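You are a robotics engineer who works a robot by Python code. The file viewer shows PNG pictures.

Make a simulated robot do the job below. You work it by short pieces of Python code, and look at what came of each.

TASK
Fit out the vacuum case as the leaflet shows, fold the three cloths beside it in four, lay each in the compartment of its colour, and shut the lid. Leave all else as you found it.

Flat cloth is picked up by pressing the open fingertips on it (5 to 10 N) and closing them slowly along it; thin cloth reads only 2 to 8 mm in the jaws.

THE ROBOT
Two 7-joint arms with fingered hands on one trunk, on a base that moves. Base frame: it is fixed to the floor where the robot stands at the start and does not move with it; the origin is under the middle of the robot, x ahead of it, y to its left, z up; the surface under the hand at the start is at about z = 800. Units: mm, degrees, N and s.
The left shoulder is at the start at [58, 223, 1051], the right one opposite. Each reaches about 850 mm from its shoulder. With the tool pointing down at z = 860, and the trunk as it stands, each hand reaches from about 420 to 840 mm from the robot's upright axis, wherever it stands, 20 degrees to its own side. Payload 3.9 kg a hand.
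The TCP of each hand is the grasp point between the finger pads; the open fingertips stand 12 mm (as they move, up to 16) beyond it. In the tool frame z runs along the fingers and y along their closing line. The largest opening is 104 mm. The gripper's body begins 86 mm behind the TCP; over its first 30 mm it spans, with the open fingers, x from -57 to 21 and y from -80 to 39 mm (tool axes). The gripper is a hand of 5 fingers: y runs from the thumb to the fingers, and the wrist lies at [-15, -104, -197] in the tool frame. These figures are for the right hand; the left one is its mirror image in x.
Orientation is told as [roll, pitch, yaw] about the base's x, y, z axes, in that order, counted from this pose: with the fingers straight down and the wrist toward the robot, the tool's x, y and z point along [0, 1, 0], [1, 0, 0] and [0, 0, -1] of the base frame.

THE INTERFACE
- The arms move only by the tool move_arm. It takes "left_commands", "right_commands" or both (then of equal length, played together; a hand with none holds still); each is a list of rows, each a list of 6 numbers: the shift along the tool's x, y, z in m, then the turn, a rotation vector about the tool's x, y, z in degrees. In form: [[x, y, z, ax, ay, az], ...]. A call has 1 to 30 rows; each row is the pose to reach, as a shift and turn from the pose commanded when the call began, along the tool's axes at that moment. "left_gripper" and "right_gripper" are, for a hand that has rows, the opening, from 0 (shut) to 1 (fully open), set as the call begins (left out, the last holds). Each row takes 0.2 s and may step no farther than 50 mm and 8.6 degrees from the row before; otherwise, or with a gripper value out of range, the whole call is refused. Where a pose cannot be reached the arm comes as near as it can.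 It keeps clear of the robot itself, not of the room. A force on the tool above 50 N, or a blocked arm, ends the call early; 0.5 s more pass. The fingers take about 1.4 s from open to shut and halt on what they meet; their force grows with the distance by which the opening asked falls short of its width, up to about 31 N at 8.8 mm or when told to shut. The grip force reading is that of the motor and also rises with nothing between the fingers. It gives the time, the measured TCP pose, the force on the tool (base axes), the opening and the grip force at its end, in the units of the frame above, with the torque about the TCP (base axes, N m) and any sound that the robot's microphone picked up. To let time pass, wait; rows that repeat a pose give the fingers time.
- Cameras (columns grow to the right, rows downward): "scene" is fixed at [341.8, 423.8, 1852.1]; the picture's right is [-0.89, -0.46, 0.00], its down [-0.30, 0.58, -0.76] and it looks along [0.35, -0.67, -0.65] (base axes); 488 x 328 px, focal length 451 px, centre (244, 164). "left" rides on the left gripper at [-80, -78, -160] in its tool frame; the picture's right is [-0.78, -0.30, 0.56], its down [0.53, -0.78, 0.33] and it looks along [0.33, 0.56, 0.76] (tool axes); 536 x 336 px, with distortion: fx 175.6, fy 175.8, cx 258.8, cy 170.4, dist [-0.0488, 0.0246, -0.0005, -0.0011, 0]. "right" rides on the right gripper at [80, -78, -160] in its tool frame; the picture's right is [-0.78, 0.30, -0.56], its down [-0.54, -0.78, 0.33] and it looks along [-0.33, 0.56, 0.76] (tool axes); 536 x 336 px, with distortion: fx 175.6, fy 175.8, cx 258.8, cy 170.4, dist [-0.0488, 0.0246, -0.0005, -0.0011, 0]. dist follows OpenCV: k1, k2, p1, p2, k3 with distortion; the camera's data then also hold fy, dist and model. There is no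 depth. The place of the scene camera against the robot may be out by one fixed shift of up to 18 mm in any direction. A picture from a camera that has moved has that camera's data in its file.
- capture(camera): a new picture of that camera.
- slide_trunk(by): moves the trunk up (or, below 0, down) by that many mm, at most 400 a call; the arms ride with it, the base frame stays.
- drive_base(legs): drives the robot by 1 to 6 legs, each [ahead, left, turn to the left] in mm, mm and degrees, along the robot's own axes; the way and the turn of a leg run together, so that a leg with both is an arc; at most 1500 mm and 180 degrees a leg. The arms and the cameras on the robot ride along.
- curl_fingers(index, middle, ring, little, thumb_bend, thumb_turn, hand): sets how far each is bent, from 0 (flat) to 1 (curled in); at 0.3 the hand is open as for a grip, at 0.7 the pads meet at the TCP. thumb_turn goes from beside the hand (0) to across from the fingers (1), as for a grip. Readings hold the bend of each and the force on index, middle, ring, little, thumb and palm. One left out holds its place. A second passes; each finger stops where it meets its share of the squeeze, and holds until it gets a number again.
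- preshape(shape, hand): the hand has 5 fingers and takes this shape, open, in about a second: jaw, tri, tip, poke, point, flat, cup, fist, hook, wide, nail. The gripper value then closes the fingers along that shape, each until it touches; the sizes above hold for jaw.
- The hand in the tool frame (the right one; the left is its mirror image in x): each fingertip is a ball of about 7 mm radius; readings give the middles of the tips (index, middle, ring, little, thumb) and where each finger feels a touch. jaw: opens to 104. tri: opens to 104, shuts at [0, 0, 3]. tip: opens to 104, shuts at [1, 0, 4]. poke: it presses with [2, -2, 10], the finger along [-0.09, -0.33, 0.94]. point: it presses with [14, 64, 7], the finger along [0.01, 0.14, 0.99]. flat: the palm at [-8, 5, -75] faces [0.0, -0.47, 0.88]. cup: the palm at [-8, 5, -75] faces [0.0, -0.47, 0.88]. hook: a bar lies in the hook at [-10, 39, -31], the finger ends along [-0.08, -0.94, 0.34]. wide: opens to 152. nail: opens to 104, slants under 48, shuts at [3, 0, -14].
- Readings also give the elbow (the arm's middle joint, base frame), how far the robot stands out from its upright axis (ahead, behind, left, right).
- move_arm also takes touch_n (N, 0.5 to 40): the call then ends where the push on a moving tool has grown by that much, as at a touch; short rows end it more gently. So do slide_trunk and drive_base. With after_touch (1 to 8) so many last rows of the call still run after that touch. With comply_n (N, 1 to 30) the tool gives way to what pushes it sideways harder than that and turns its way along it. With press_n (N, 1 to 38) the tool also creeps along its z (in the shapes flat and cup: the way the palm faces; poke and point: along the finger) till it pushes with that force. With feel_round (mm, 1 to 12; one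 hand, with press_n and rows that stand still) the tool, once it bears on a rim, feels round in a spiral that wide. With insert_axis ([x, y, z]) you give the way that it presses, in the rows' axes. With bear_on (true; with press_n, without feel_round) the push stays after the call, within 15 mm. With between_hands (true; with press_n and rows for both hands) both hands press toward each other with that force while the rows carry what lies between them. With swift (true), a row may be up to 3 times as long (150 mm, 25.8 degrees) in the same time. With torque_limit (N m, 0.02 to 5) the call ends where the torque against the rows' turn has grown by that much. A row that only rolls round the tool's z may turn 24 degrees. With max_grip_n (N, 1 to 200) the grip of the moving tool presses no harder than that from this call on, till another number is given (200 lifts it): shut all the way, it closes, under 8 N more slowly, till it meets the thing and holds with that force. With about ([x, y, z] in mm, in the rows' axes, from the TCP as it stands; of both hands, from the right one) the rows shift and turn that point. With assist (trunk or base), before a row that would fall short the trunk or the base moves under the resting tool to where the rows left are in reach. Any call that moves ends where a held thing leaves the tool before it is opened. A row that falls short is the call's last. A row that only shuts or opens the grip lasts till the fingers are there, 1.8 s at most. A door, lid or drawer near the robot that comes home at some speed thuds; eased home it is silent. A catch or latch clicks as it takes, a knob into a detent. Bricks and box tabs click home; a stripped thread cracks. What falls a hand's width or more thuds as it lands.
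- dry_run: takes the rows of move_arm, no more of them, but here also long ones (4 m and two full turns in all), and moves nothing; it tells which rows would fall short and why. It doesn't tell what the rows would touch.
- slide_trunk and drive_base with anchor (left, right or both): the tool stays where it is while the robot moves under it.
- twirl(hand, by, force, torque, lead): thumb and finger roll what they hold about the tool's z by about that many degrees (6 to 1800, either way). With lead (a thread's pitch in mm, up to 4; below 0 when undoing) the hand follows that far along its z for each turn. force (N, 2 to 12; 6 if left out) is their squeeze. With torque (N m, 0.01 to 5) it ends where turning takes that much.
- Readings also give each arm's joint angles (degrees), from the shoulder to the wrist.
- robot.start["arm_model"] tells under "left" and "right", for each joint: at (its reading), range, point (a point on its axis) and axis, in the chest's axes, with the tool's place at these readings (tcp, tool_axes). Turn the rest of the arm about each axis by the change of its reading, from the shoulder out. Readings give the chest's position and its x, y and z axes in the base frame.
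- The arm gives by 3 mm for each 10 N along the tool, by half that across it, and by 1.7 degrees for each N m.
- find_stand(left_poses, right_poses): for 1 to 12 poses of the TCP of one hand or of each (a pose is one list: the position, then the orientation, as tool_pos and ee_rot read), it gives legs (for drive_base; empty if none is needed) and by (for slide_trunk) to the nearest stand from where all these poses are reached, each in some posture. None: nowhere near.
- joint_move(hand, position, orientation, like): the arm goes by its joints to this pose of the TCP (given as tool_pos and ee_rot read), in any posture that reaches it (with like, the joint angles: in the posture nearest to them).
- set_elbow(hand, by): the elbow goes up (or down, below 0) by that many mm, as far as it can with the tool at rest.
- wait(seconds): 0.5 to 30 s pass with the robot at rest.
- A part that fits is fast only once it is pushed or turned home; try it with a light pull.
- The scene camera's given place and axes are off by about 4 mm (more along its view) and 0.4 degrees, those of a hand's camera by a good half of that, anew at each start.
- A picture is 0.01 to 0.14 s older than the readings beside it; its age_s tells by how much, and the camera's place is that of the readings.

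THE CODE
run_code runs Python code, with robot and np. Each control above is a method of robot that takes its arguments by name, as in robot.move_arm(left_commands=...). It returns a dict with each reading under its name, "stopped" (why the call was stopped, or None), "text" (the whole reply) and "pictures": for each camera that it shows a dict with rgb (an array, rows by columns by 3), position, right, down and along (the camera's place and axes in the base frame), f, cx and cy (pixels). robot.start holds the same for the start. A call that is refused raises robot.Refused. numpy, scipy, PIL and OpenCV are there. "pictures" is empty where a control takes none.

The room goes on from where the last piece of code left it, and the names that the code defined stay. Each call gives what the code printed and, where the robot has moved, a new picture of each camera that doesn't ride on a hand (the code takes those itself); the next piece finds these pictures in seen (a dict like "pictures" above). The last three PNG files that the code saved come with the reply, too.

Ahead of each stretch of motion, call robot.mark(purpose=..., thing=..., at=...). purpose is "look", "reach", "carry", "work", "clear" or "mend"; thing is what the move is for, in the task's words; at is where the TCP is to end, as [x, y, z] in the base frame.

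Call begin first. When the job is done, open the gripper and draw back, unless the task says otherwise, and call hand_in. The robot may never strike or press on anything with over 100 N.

Request:
begin()

```text
The code runs in /workdir/runs/start0.
time_s: 0.0
left_tool_pos: [563.5, 269.0, 1218.1]
left_ee_rot: [-0.1, 0.1, 0.0]
left_contact_force: [1.0, 0.4, -0.6]
left_wrist_torque: [0.04, 0.02, -0.03]
left_opening: 103.8
left_grip_force: 0.1
left_shape: jaw
left_bend: [0.3, 0.3, 0.3, 0.3, 0.3, 0.97]
left_finger forces: [0.1, 0.1, 0.0, 0.0, 0.0, 0.0]
left_fingertips: [[-6.0, 58.1, 2.2], [11.3, 58.6, 3.5], [27.8, 59.8, 0.0], [43.0, 57.4, -18.9], [0.7, -59.4, 2.5]]
left_joint angles: [120.2, 31.6, -46.1, 68.2, 61.5, -115.4, 24.5]
left_elbow: [317.7, 385.5, 1162.0]
right_tool_pos: [574.2, -189.6, 1248.9]
right_ee_rot: [0.0, 0.0, -0.2]
right_contact_force: [0.1, 0.2, -0.8]
right_wrist_torque: [0.01, 0.02, 0.0]
right_opening: 103.5
right_grip_force: 0.1
right_shape: jaw
right_bend: [0.3, 0.3, 0.3, 0.3, 0.3, 0.97]
right_finger forces: [0.0, 0.0, 0.0, 0.0, 0.1, 0.0]
right_fingertips: [[6.1, 58.5, 2.5], [-10.2, 59.2, 4.0], [-27.9, 57.9, 0.0], [-43.6, 57.5, -19.6], [-0.5, -58.7, 2.1]]
right_joint angles: [135.9, 24.8, -72.9, 58.0, -99.7, 103.8, -148.0]
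right_elbow: [299.4, -343.9, 1235.9]
trunk travel left (down, up): [-175.0, 216.0]
robot x, y, heading: [-1.1, -3.0, -0.1]
stands out: [651.0, 423.0, 461.0, 418.0]
chest position: [20.8, 1.2, 1056.9]
chest axes: [[0.9856, -0.0001, -0.169], [0.0, 1.0, -0.0003], [0.169, 0.0003, 0.9856]]
at 0 s; pictures: scene
```

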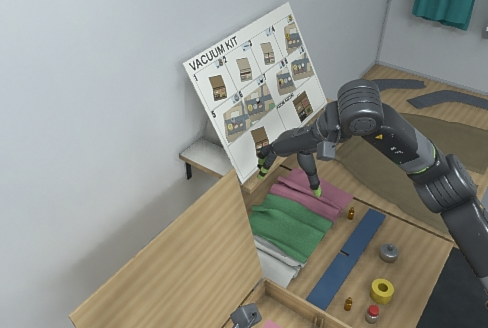

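```python
from PIL import Image
import cv2, json
print({k:(v if k!='pictures' else '...') for k,v in robot.start.items() if k!='text'})
def save(p,name,s=2):
    im=Image.fromarray(p['rgb']); im=im.resize((im.width*s,im.height*s),Image.LANCZOS); im.save(name)
P={}
for c in ['scene','left','right']:
    r=robot.capture(camera=c)
    p=r['pictures'][c]; P[c]=p
    print(c,{k:v for k,v in p.items() if k!='rgb'})
    save(p,c+'.png',3 if c=='scene' else 2)
```

```text
{'stopped': None, 'time_s': 0.0, 'left_tool_pos': [563.5, 269.0, 1218.1], 'left_ee_rot': [-0.1, 0.1, 0.0], 'left_contact_force': [1.0, 0.4, -0.6], 'left_wrist_torque': [0.04, 0.02, -0.03], 'left_opening': 103.8, 'left_grip_force': 0.1, 'left_shape': 'jaw', 'left_bend': [0.3, 0.3, 0.3, 0.3, 0.3, 0.97], 'left_finger forces': [0.1, 0.1, 0.0, 0.0, 0.0, 0.0], 'left_fingertips': [[-6.0, 58.1, 2.2], [11.3, 58.6, 3.5], [27.8, 59.8, 0.0], [43.0, 57.4, -18.9], [0.7, -59.4, 2.5]], 'left_joint angles': [120.2, 31.6, -46.1, 68.2, 61.5, -115.4, 24.5], 'left_elbow': [317.7, 385.5, 1162.0], 'right_tool_pos': [574.2, -189.6, 1248.9], 'right_ee_rot': [0.0, 0.0, -0.2], 'right_contact_force': [0.1, 0.2, -0.8], 'right_wrist_torque': [0.01, 0.02, 0.0], 'right_opening': 103.5, 'right_grip_force': 0.1, 'right_shape': 'jaw', 'right_bend': [0.3, 0.3, 0.3, 0.3, 0.3, 0.97], 'right_finger forces': [0.0, 0.0, 0.0, 0.0, 0.1, 0.0], 'right_fingertips': [[6.1, 58.5, 2.5], [-10.2, 59.2, 4.0], [-27.9, 57.9, 0.0], [-43.6, 57.5, -19.6], [-0.5, -58.7, 2.1]], 'right_joint angles': [135.9, 24.8, -72.9, 58.0, -99.7, 103.8, -148.0], 'right_elbow': [299.4, -343.9, 1235.9], 'trunk travel left (down, up)': [-175.0, 216.0], 'robot x, y, heading': [-1.1, -3.0, -0.1], 'stands out': [651.0, 423.0, 461.0, 418.0], 'chest position': [20.8, 1.2, 1056.9], 'chest axes':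 [[0.9856, -0.0001, -0.169], [0.0, 1.0, -0.0003], [0.169, 0.0003, 0.9856]], 'pictures': '...', 'arm_model': {'left': {'at': [120.25, 31.64, -46.14, 68.18, 61.54, -115.38, 24.53], 'range': [[-66.0, 170.0], [-23.0, 147.0], [-147.0, 147.0], [2.0, 144.0], [-164.0, 164.0], [-115.0, 115.0], [-172.0, 172.0]], 'point': [[37.3, 153.2, 0.4], [37.3, 222.7, 0.4], [109.4, 274.3, 42.7], [277.3, 382.2, 157.3], [315.4, 360.2, 245.8], [366.9, 283.1, 429.3], [407.0, 283.1, 391.7]], 'axis': [[0.0001, -1.0, -0.0003], [-0.5059, -0.0003, 0.8626], [-0.7343, -0.5245, -0.4309], [0.6784, -0.5897, -0.4382], [-0.2504, 0.3752, -0.8925], [-0.2839, -0.9098, -0.3028], [-0.729, -0.0003, 0.6845]], 'slides': [False, False, False, False, False, False, False], 'tcp': [503.4, 268.2, 252.7], 'tool_axes': [[-0.0003, 1.0, 0.0002], [0.9854, 0.0003, 0.1702], [0.1702, 0.0002, -0.9854]]}, 'right': {'at': [135.89, 24.77, -72.91, 57.98, -99.69, 103.77, -147.99], 'range': [[-66.0, 170.0], [-23.0, 147.0], [-147.0, 147.0], [2.0, 144.0], [-164.0, 164.0], [-115.0, 115.0], [-172.0, 172.0]], 'point': [[37.3, -153.9, 0.3], [37.3, -223.4, 0.2], [99.3, -264.6, 64.5], [245.2, -343.3, 224.1], [292.9, -309.9, 303.9], [373.3, -204.3, 461.0], [413.4, -204.3, 423.4]], 'axis': [[0.0001, -1.0, -0.0003], [0.7197, 0.0003, -0.6943], [0.6304, -0.4191, 0.6534], [-0.7734, -0.267, 0.5749], [0.3906, 0.5136, 0.764], [-0.3619, 0.8487, -0.3855], [0.7291, 0.0, -0.6844]], 'slides': [False, False, False, False, False, False, False], 'tcp': [509.8, -189.3, 284.5], 'tool_axes': [[0.001, 1.0, 0.0011], [0.9854, -0.0012, 0.1704], [0.1704, 0.001, -0.9854]]}}}
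scene {'position': array([ 341.8,  423.8, 1852.1]), 'right': array([-0.89  , -0.4559,  0.    ]), 'down': array([-0.2975,  0.5807, -0.7578]), 'along': array([ 0.3455, -0.6745, -0.6525]), 'f': 450.6, 'cx': 244.0, 'cy': 164.0, 'age_s': 0.064}
left {'position': array([ 484.6,  188. , 1377.7]), 'right': array([-0.297 , -0.7769, -0.5552]), 'down': array([-0.7777,  0.5341, -0.3315]), 'along': array([ 0.5541,  0.3333, -0.7628]), 'f': 175.6, 'cx': 258.8, 'cy': 170.4, 'fy': 175.8, 'dist': array([-0.0488,  0.0246, -0.0005, -0.0011,  0.    ]), 'model': 'radial', 'age_s': 0.038}
right {'position': array([ 495.8, -108.1, 1408. ]), 'right': array([ 0.2954, -0.7771,  0.5556]), 'down': array([-0.7777, -0.5335, -0.3326]), 'along': array([ 0.5549, -0.3339, -0.762 ]), 'f': 175.6, 'cx': 258.8, 'cy': 170.4, 'fy': 175.8, 'dist': array([-0.0488,  0.0246, -0.0005, -0.0011,  0.    ]), 'model': 'radial', 'age_s': 0.045}
at 0 s; pictures: scene.png, left.png, right.png
```

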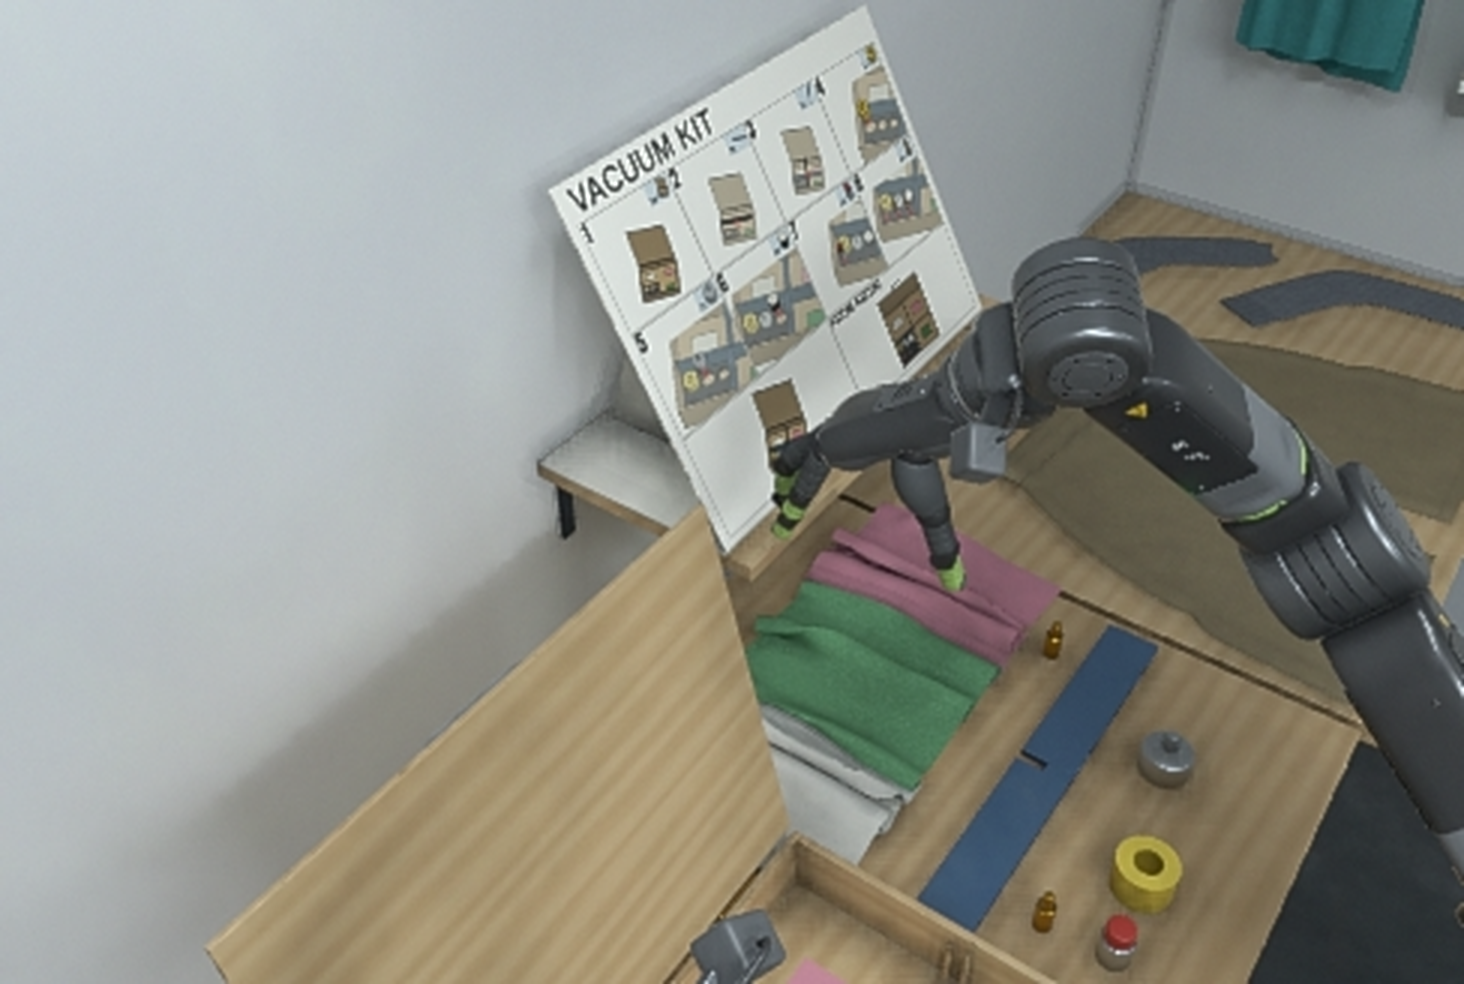

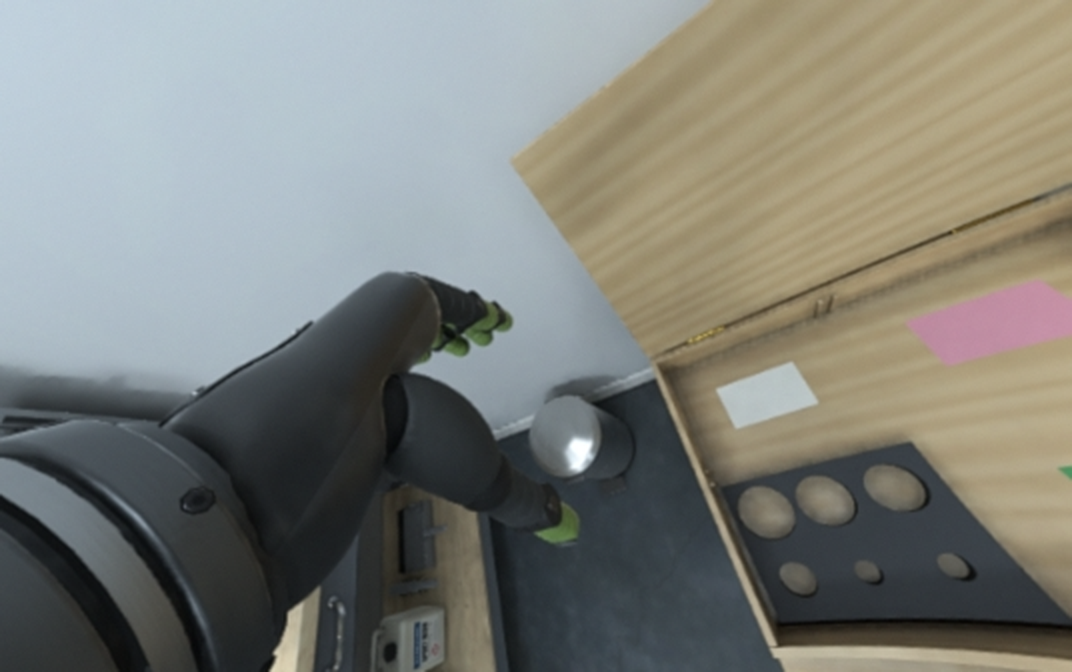

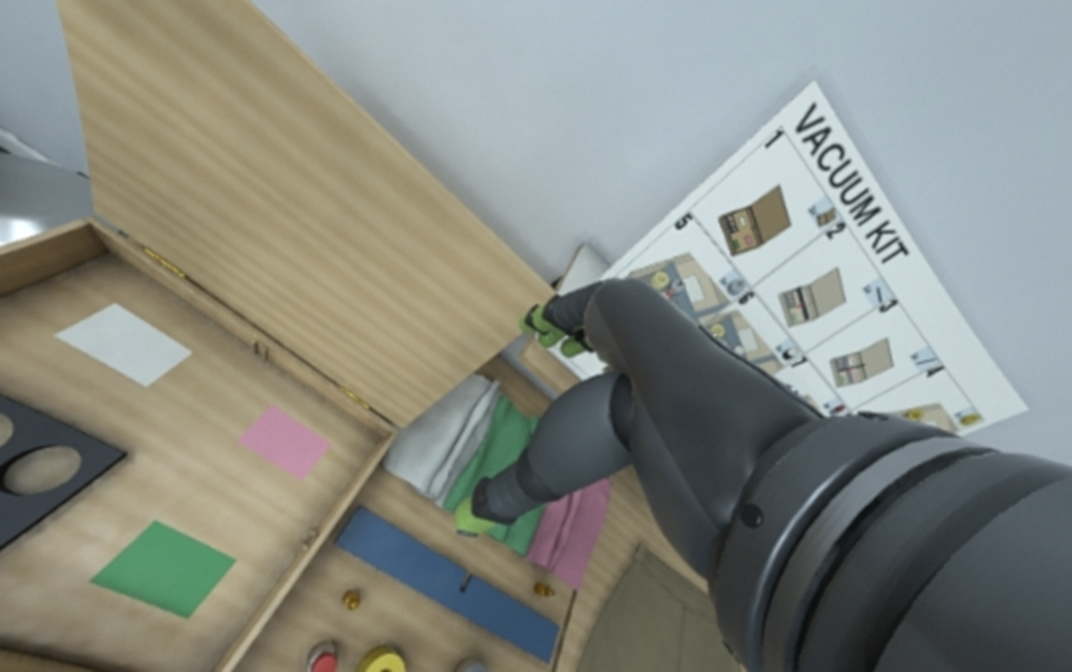

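```python
def proj(p,X):
    X=np.asarray(X,float); d=X-p['position']
    x=d@p['right']; y=d@p['down']; z=d@p['along']
    z=np.where(z>1e-6,z,np.nan)
    a=x/z; b=y/z
    if 'dist' in p and p['dist'] is not None:
        k1,k2,p1,p2,k3=p['dist']; r2=a*a+b*b
        s=1+k1*r2+k2*r2*r2+k3*r2**3
        a,b=a*s+2*p1*a*b+p2*(r2+2*a*a), b*s+p1*(r2+2*b*b)+2*p2*a*b
    return np.stack([p['cx']+p['f']*a,p['cy']+p.get('fy',p['f'])*b],-1)
def ray(p,u,v):
    a=(u-p['cx'])/p['f']; b=(v-p['cy'])/p.get('fy',p['f'])
    if 'dist' in p and p['dist'] is not None:
        k1,k2,p1,p2,k3=p['dist']; x,y=a,b
        for i in range(50):
            r2=x*x+y*y; s=1+k1*r2+k2*r2*r2+k3*r2**3
            x=(a-(2*p1*x*y+p2*(r2+2*x*x)))/s; y=(b-(p1*(r2+2*y*y)+2*p2*x*y))/s
        a,b=x,y
    d=p['right']*a+p['down']*b+p['along']
    return d/np.linalg.norm(d)
def onz(p,u,v,z):
    d=ray(p,u,v); return p['position']+d*(z-p['position'][2])/d[2]
def tri(obs):
    A=np.zeros((3,3)); b=np.zeros(3)
    for p,u,v in obs:
        d=ray(p,u,v); M=np.eye(3)-np.outer(d,d); A+=M; b+=M@p['position']
    X=np.linalg.solve(A,b)
    res=[np.linalg.norm(np.cross(X-p['position'],ray(p,u,v))) for p,u,v in obs]
    return X.round(1),np.round(res,1)
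def rect(p,O,U,V,w,h,interp=cv2.INTER_CUBIC):
    O,U,V=[np.asarray(a,float) for a in (O,U,V)]
    jj,ii=np.meshgrid(np.arange(w),np.arange(h))
    X=O+jj[...,None]*U+ii[...,None]*V
    uv=np.nan_to_num(proj(p,X),nan=-100).astype(np.float32)
    return cv2.remap(p['rgb'],uv[...,0],uv[...,1],interp)
def top(p,z,x0,x1,y0,y1,s=1.0,grid=50,name=None):
    # view with x up, y to left
    w=int((y1-y0)*s); h=int((x1-x0)*s)
    im=rect(p,[x1,y1,z],[0,-1/s,0],[-1/s,0,0],w,h).copy()
    if grid:
        ov=im.copy()
        for x in range(int(np.ceil(x0/grid)*grid),int(x1)+1,grid):
            r=int(round((x1-x)*s)); cv2.line(ov,(0,r),(w,r),(255,255,0),1)
        for y in range(int(np.ceil(y0/grid)*grid),int(y1)+1,grid):
            c=int(round((y1-y)*s)); cv2.line(ov,(c,0),(c,h),(255,255,0),1)
        im=cv2.addWeighted(ov,0.3,im,0.7,0)
        for x in range(int(np.ceil(x0/grid)*grid),int(x1)+1,grid):
            r=int(round((x1-x)*s)); cv2.putText(im,str(x),(2,r-2),0,0.4,(255,0,0),1)
        for y in range(int(np.ceil(y0/grid)*grid),int(y1)+1,grid):
            c=int(round((y1-y)*s)); cv2.putText(im,str(y),(c+2,12),0,0.4,(255,0,0),1)
    if name: Image.fromarray(im).save(name)
    return im
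def crop(p,u0,v0,u1,v1,s,name,ticks=10):
    im=cv2.resize(p['rgb'][v0:v1,u0:u1],None,fx=s,fy=s,interpolation=cv2.INTER_CUBIC)
    if ticks:
        for u in range(int(np.ceil(u0/ticks)*ticks),u1,ticks):
            c=int((u-u0+0.5)*s); cv2.line(im,(c,0),(c,6),(255,0,0),1); cv2.putText(im,str(u),(c-10,18),0,0.35,(255,0,0),1)
        for v in range(int(np.ceil(v0/ticks)*ticks),v1,ticks):
            r=int((v-v0+0.5)*s); cv2.line(im,(0,r),(6,r),(255,0,0),1); cv2.putText(im,str(v),(8,r+4),0,0.35,(255,0,0),1)
    Image.fromarray(im).save(name)
top(P['scene'],800,200,1100,-900,400,1.0,name='a.png')
top(P['right'],800,200,1100,-900,400,1.0,name='b.png')
top(P['left'],800,200,1100,-500,800,1.0,name='c.png')
```

```text
at 0 s; pictures: a.png, b.png, c.png
```

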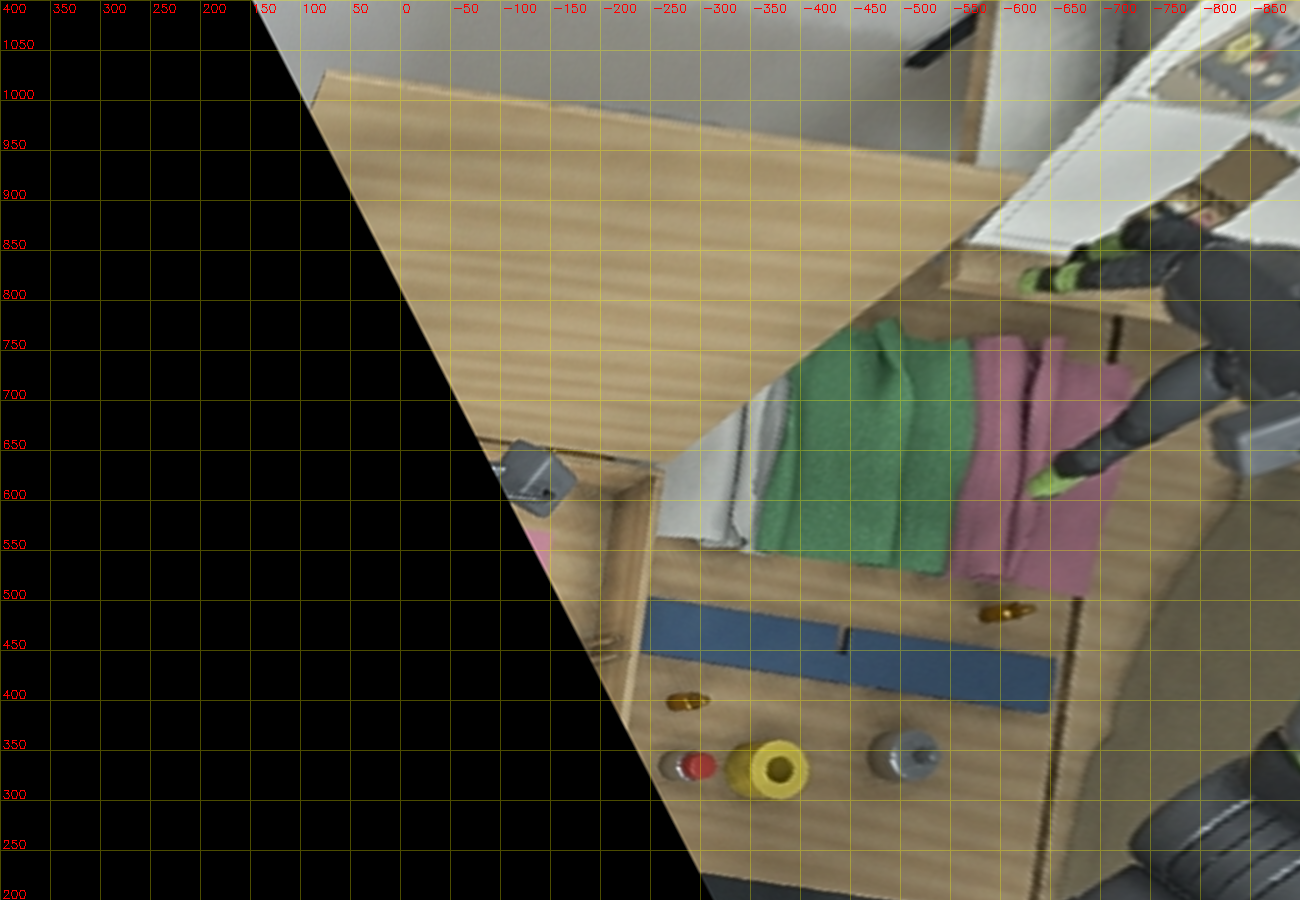

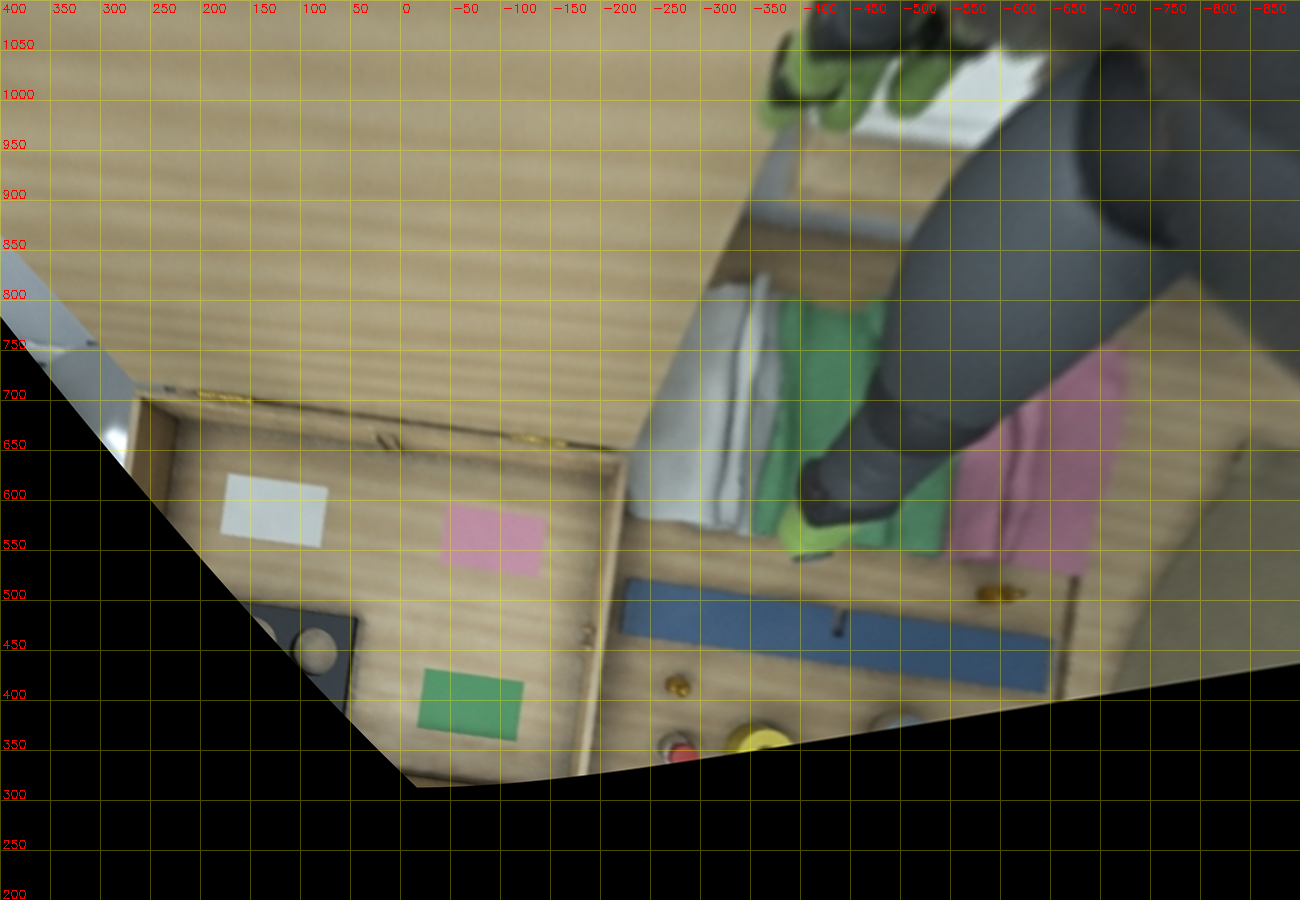

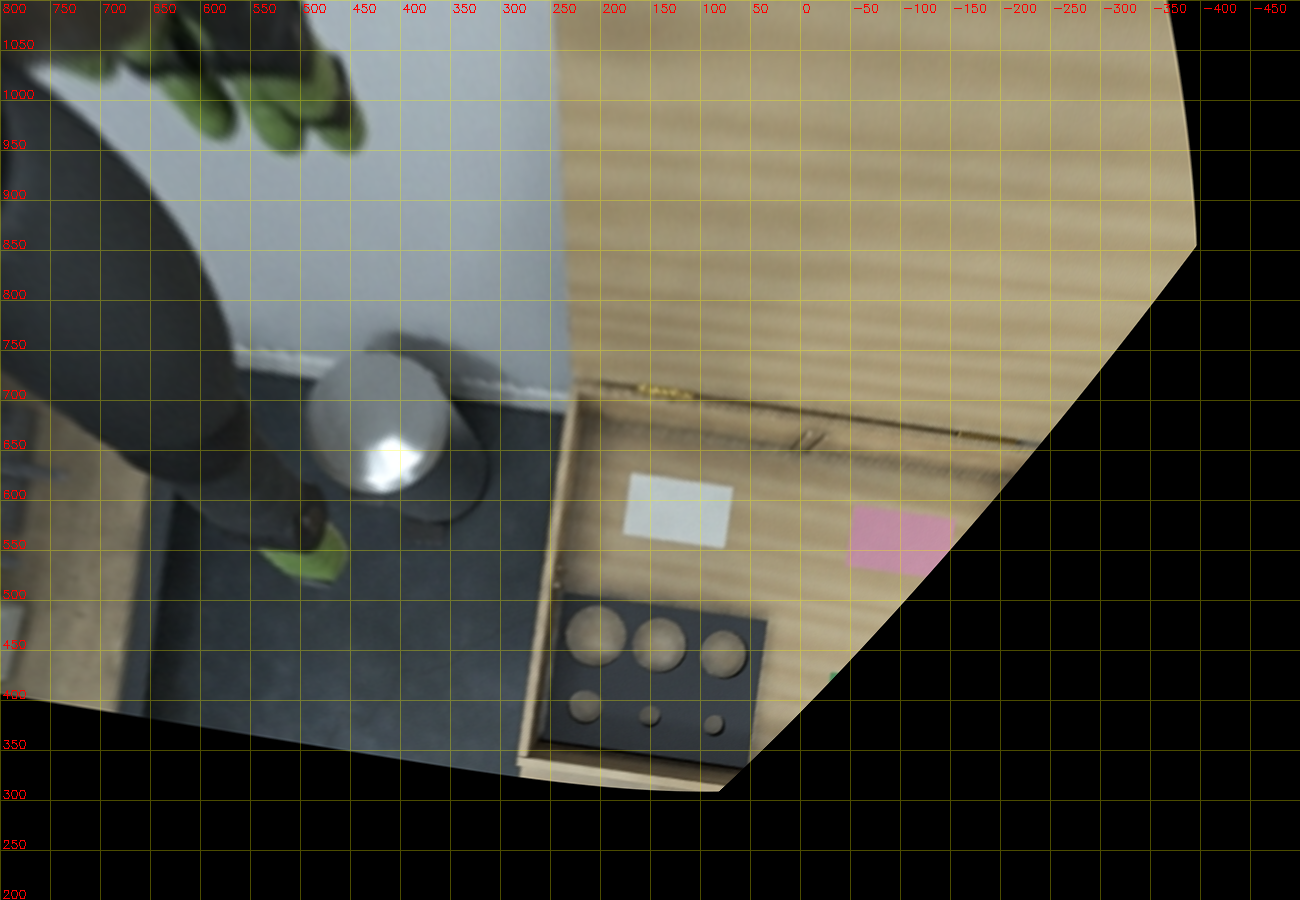

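```python
crop(P['scene'],175,0,335,190,7,'a.png')
crop(P['right'],280,30,520,230,5,'b.png')
print(tri([(P['scene'],549/3,188/3),(P['right'],815/2,81/2)]))
print(tri([(P['scene'],866/3,5/3),(P['right'],1028/2,409/2)]))
```

```text
(array([ 834.2, -258.2, 1404.4]), array([4.8, 4.8]))
(array([ 778.5, -661.2, 1403.6]), array([10.8, 10.8]))
at 0 s; pictures: a.png, b.png
```

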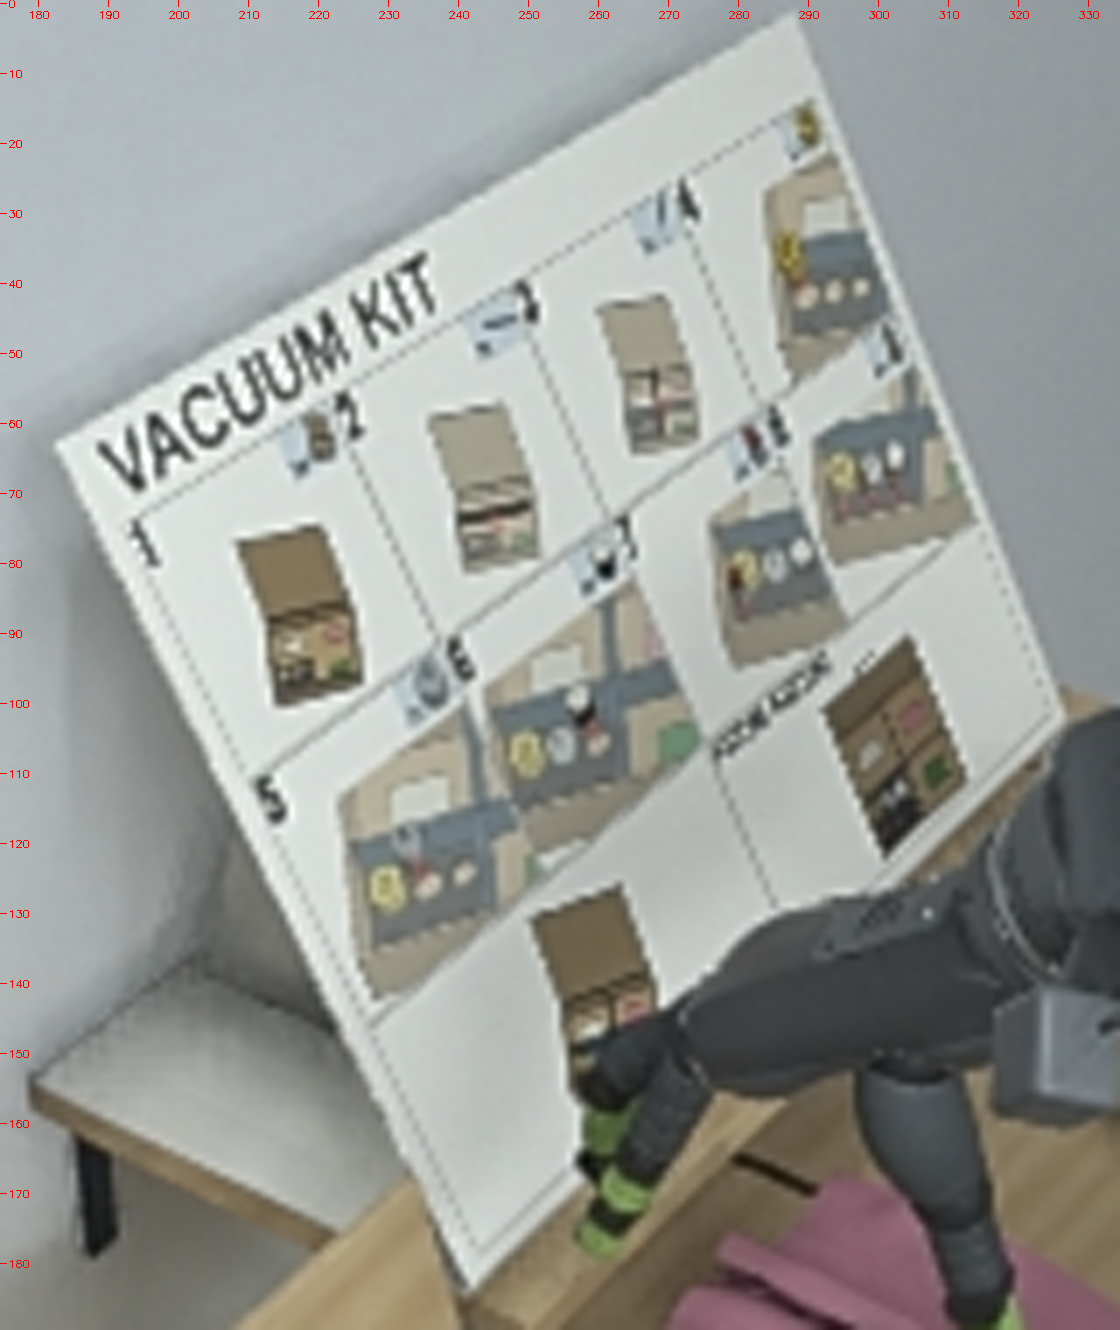

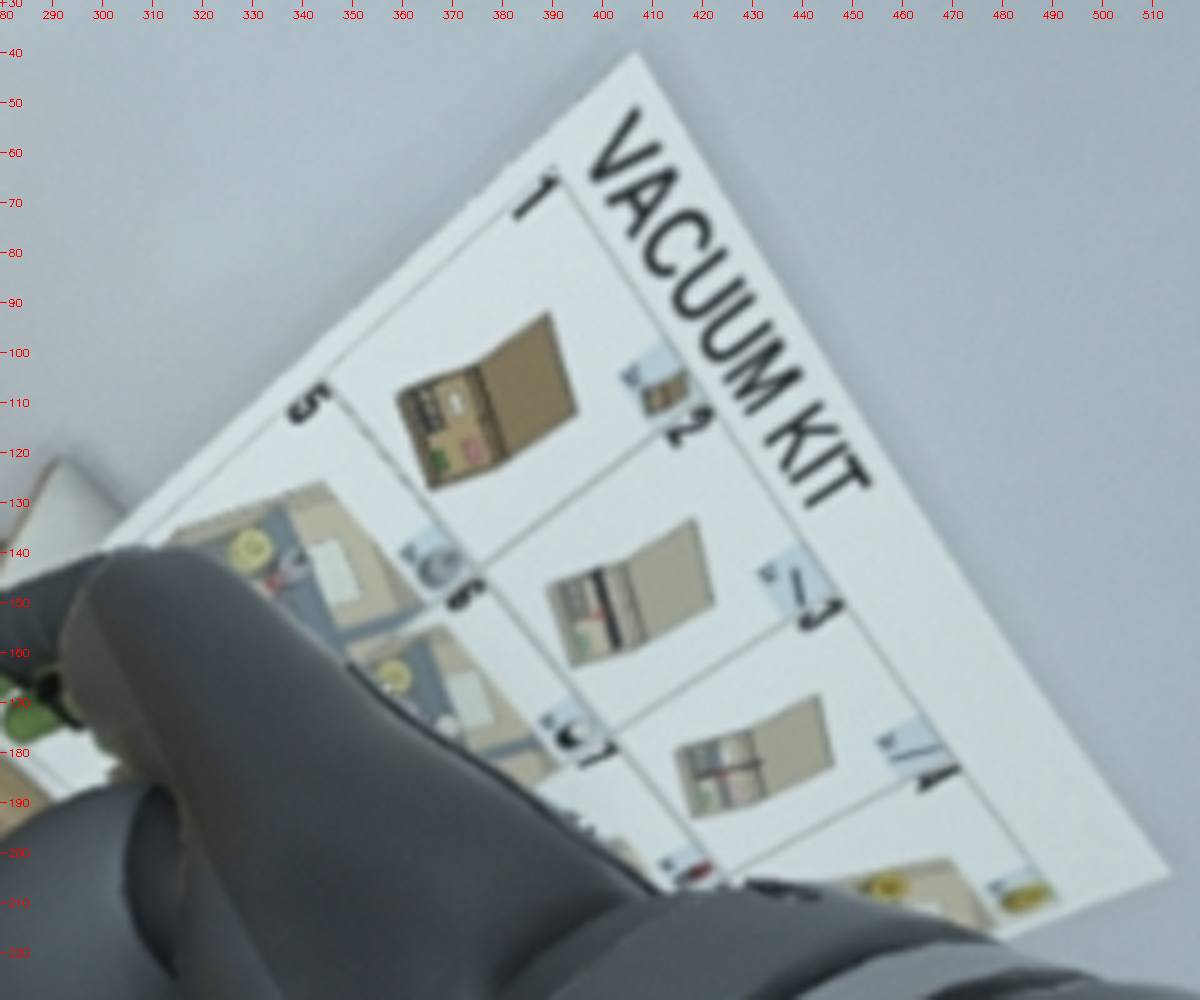

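```python
from scipy.spatial.transform import Rotation as Rot, Slerp
crop(P['left'],310,150,536,336,5,'a.png')
crop(P['right'],0,100,226,336,5,'b.png')
crop(P['right'],160,130,340,336,6,'c.png')
# leaflet left edge
n1=np.cross(ray(P['scene'],182.3,63),ray(P['scene'],241.5,183.5)); n2=np.cross(ray(P['right'],407,39.7),ray(P['right'],300,138))
d=np.cross(n1,n2); print(d/np.linalg.norm(d))
r1=ray(P['scene'],241.5,183.5); t=((P['right']['position']-P['scene']['position'])@n2)/(r1@n2); print(P['scene']['position']+t*r1)
```

```text
[ 0.49097773 -0.06918543  0.86842054]
[ 680.99946737 -226.17555138 1163.48423062]
at 0 s; pictures: a.png, b.png, c.png
```

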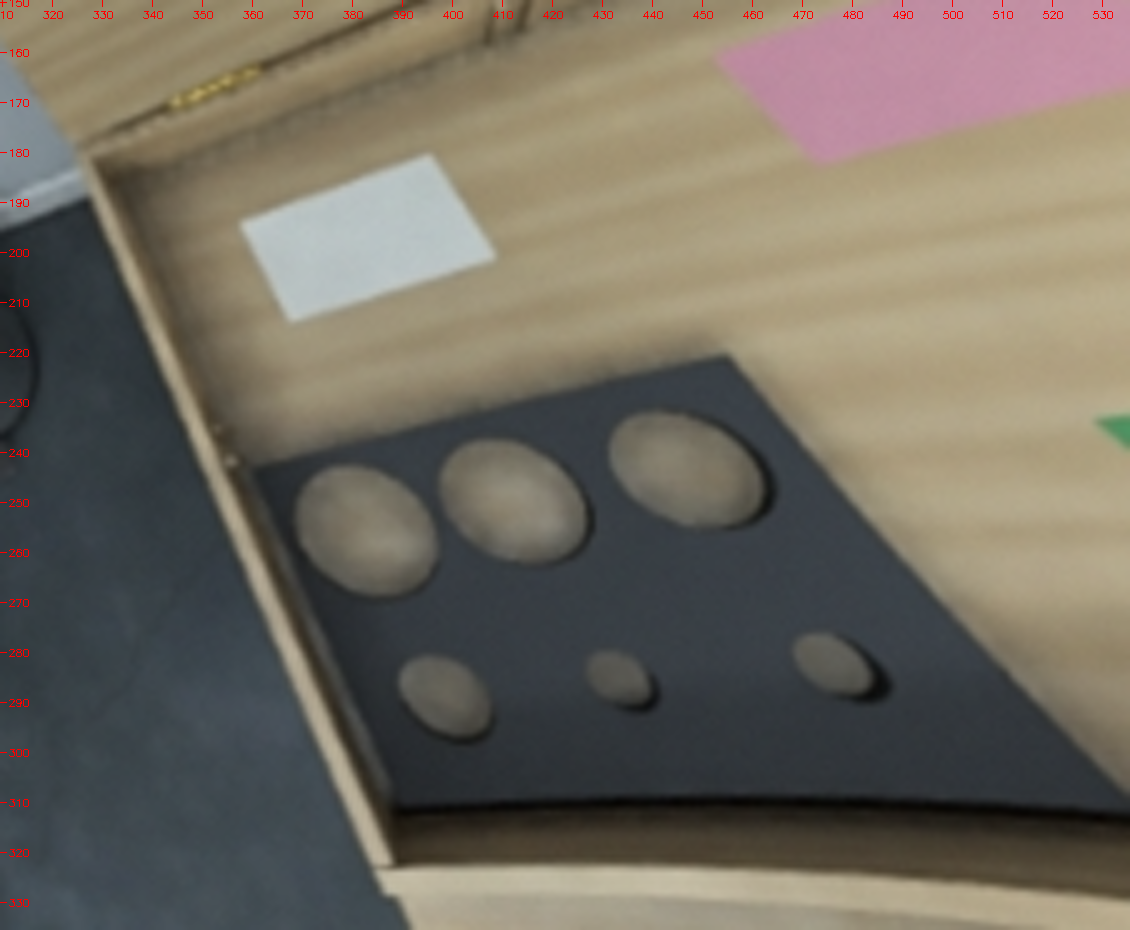

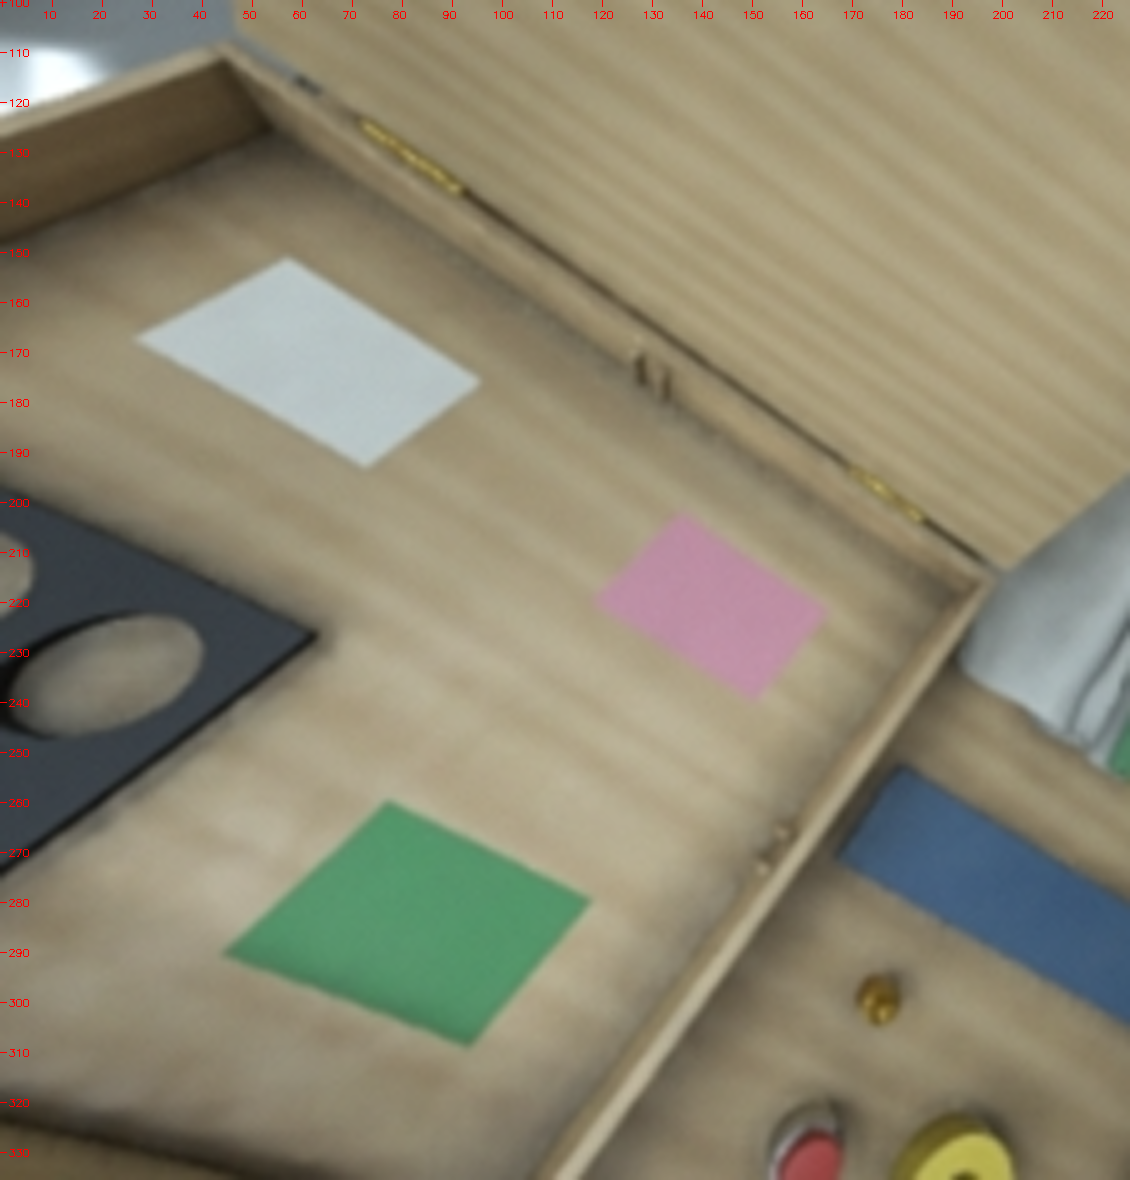

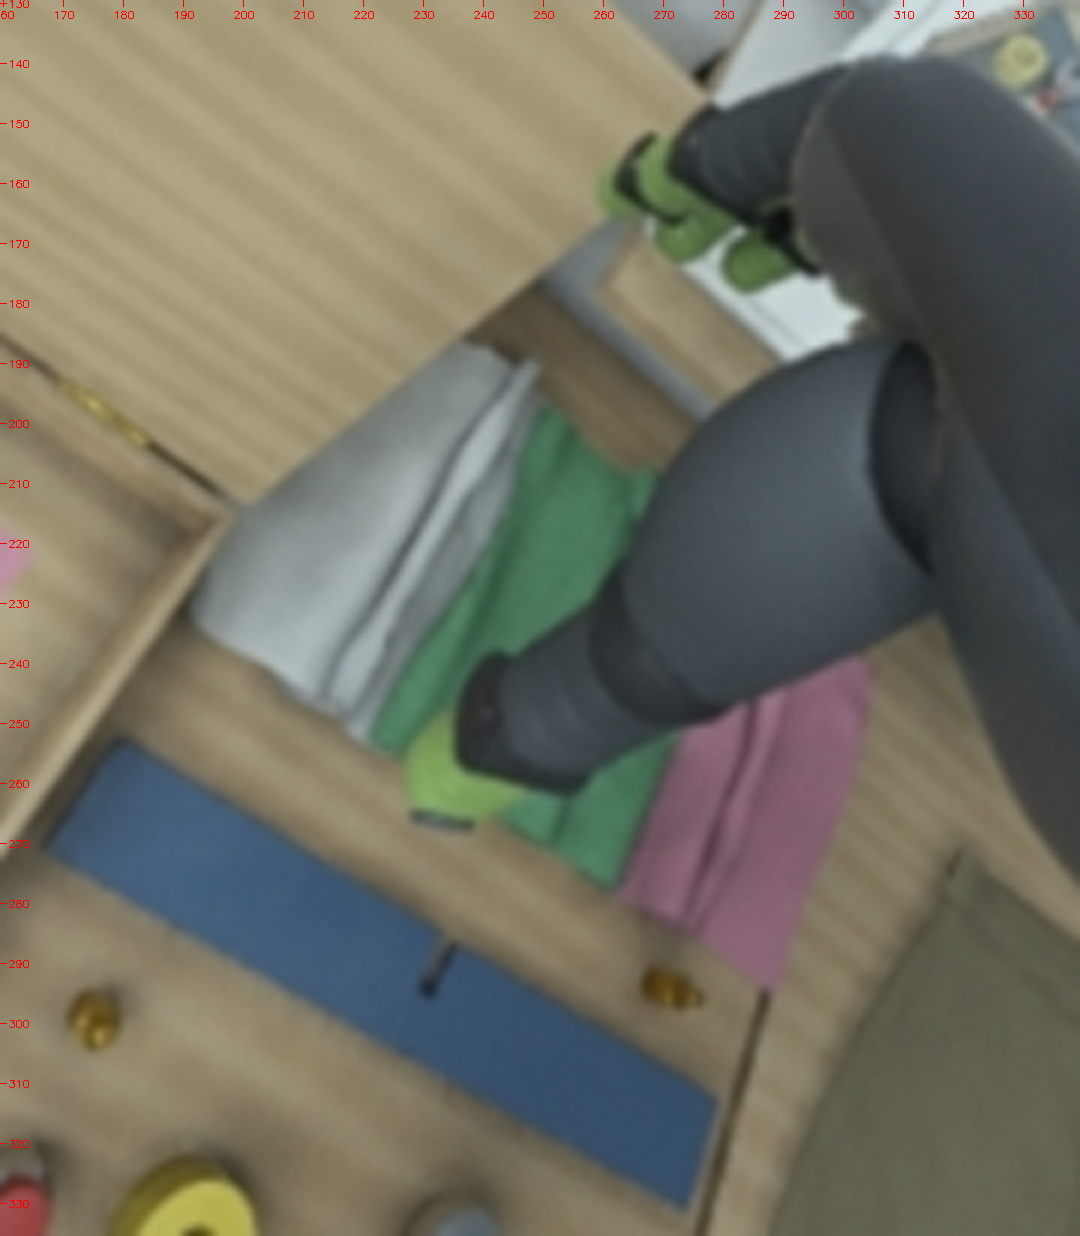

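```python
L,R_,S=P['left'],P['right'],P['scene']
for n,o in dict(
 w1=[(L,357.5,193.7),(R_,57,151)], w2=[(L,395.7,180.3),(R_,96,175.7)], w3=[(L,408.8,200.7),(R_,72.8,193.2)], w4=[(L,367.3,214),(R_,26.3,167.3)],
 p1=[(L,452,161),(R_,135.8,202)], p4=[(L,473.5,182.7),(R_,118,219.5)], g1=[(L,528,233.3),(R_,77,259.5)],
 foam=[(L,455,220),(R_,63,226.5)], backleft_in=[(L,328.5,181),(R_,44.5,111)], hinge1=[(L,343.5,170),(R_,71.5,124)],hinge2=[(L,361,163.3),(R_,92,138)],
 lidTL=[(L,255.5,80.5),(S,207/3,948/3)],
 ledge=[(S,750/3,572/3),(R_,258.5,178)],
 div_r1=[(S,1111/3,626/3),(R_,278.7,312.7)],div_r2=[(S,1158/3,648/3),(R_,273.8,331)],
 pinkc=[(S,1060/3,590/3),(R_,287.7,294.5)],greenc=[(S,998/3,670/3),(R_,261,277.7)],
 backright=[(S,795/3,836/3),(R_,196.5,215)],
 shelf=[(S,179,154),(R_,291,121)],
 ).items(): print(n,tri(o))
crop(P['scene'],225,150,465,328,5,'a.png')
crop(P['scene'],40,130,300,328,5,'b.png')
```

```text
w1 (array([625.7, 168.5, 808.4]), array([0.5, 0.5]))
w2 (array([610.9,  69.3, 809.9]), array([0.4, 0.4]))
w3 (array([552.3,  77.5, 807.7]), array([0.1, 0.1]))
w4 (array([566.2, 177.8, 804.8]), array([0.2, 0.2]))
p1 (array([593.4, -48.5, 811.7]), array([1.2, 1.2]))
p4 (array([535.1, -40.3, 812.7]), array([1.9, 1.9]))
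g1 (array([431.5, -26. , 811.1]), array([2., 2.]))
foam (array([481.6,  38.2, 820.3]), array([1.1, 1.1]))
backleft_in (array([679.2, 215.5, 872.5]), array([0.3, 0.3]))
hinge1 (array([682.2, 165. , 875.9]), array([1.8, 1.8]))
hinge2 (array([676.9, 118.2, 869.7]), array([0.9, 0.9]))
lidTL (array([ 760.1,  209.6, 1210.3]), array([1.2, 1.2]))
ledge (array([ 657.9, -219.3, 1161. ]), array([3., 3.]))
div_r1 (array([ 451.1, -751.1,  695.7]), array([7.3, 7.3]))
div_r2 (array([ 391.6, -732.6,  706.4]), array([5.2, 5.2]))
pinkc (array([ 526.1, -801.8,  676.2]), array([8.5, 8.5]))
greenc (array([ 539. , -564.6,  765.2]), array([9., 9.]))
backright (array([ 612.5, -205. ,  883.1]), array([8.7, 8.7]))
shelf (array([ 866.4, -254.6, 1156.5]), array([1.3, 1.3]))
at 0 s; pictures: a.png, b.png
```

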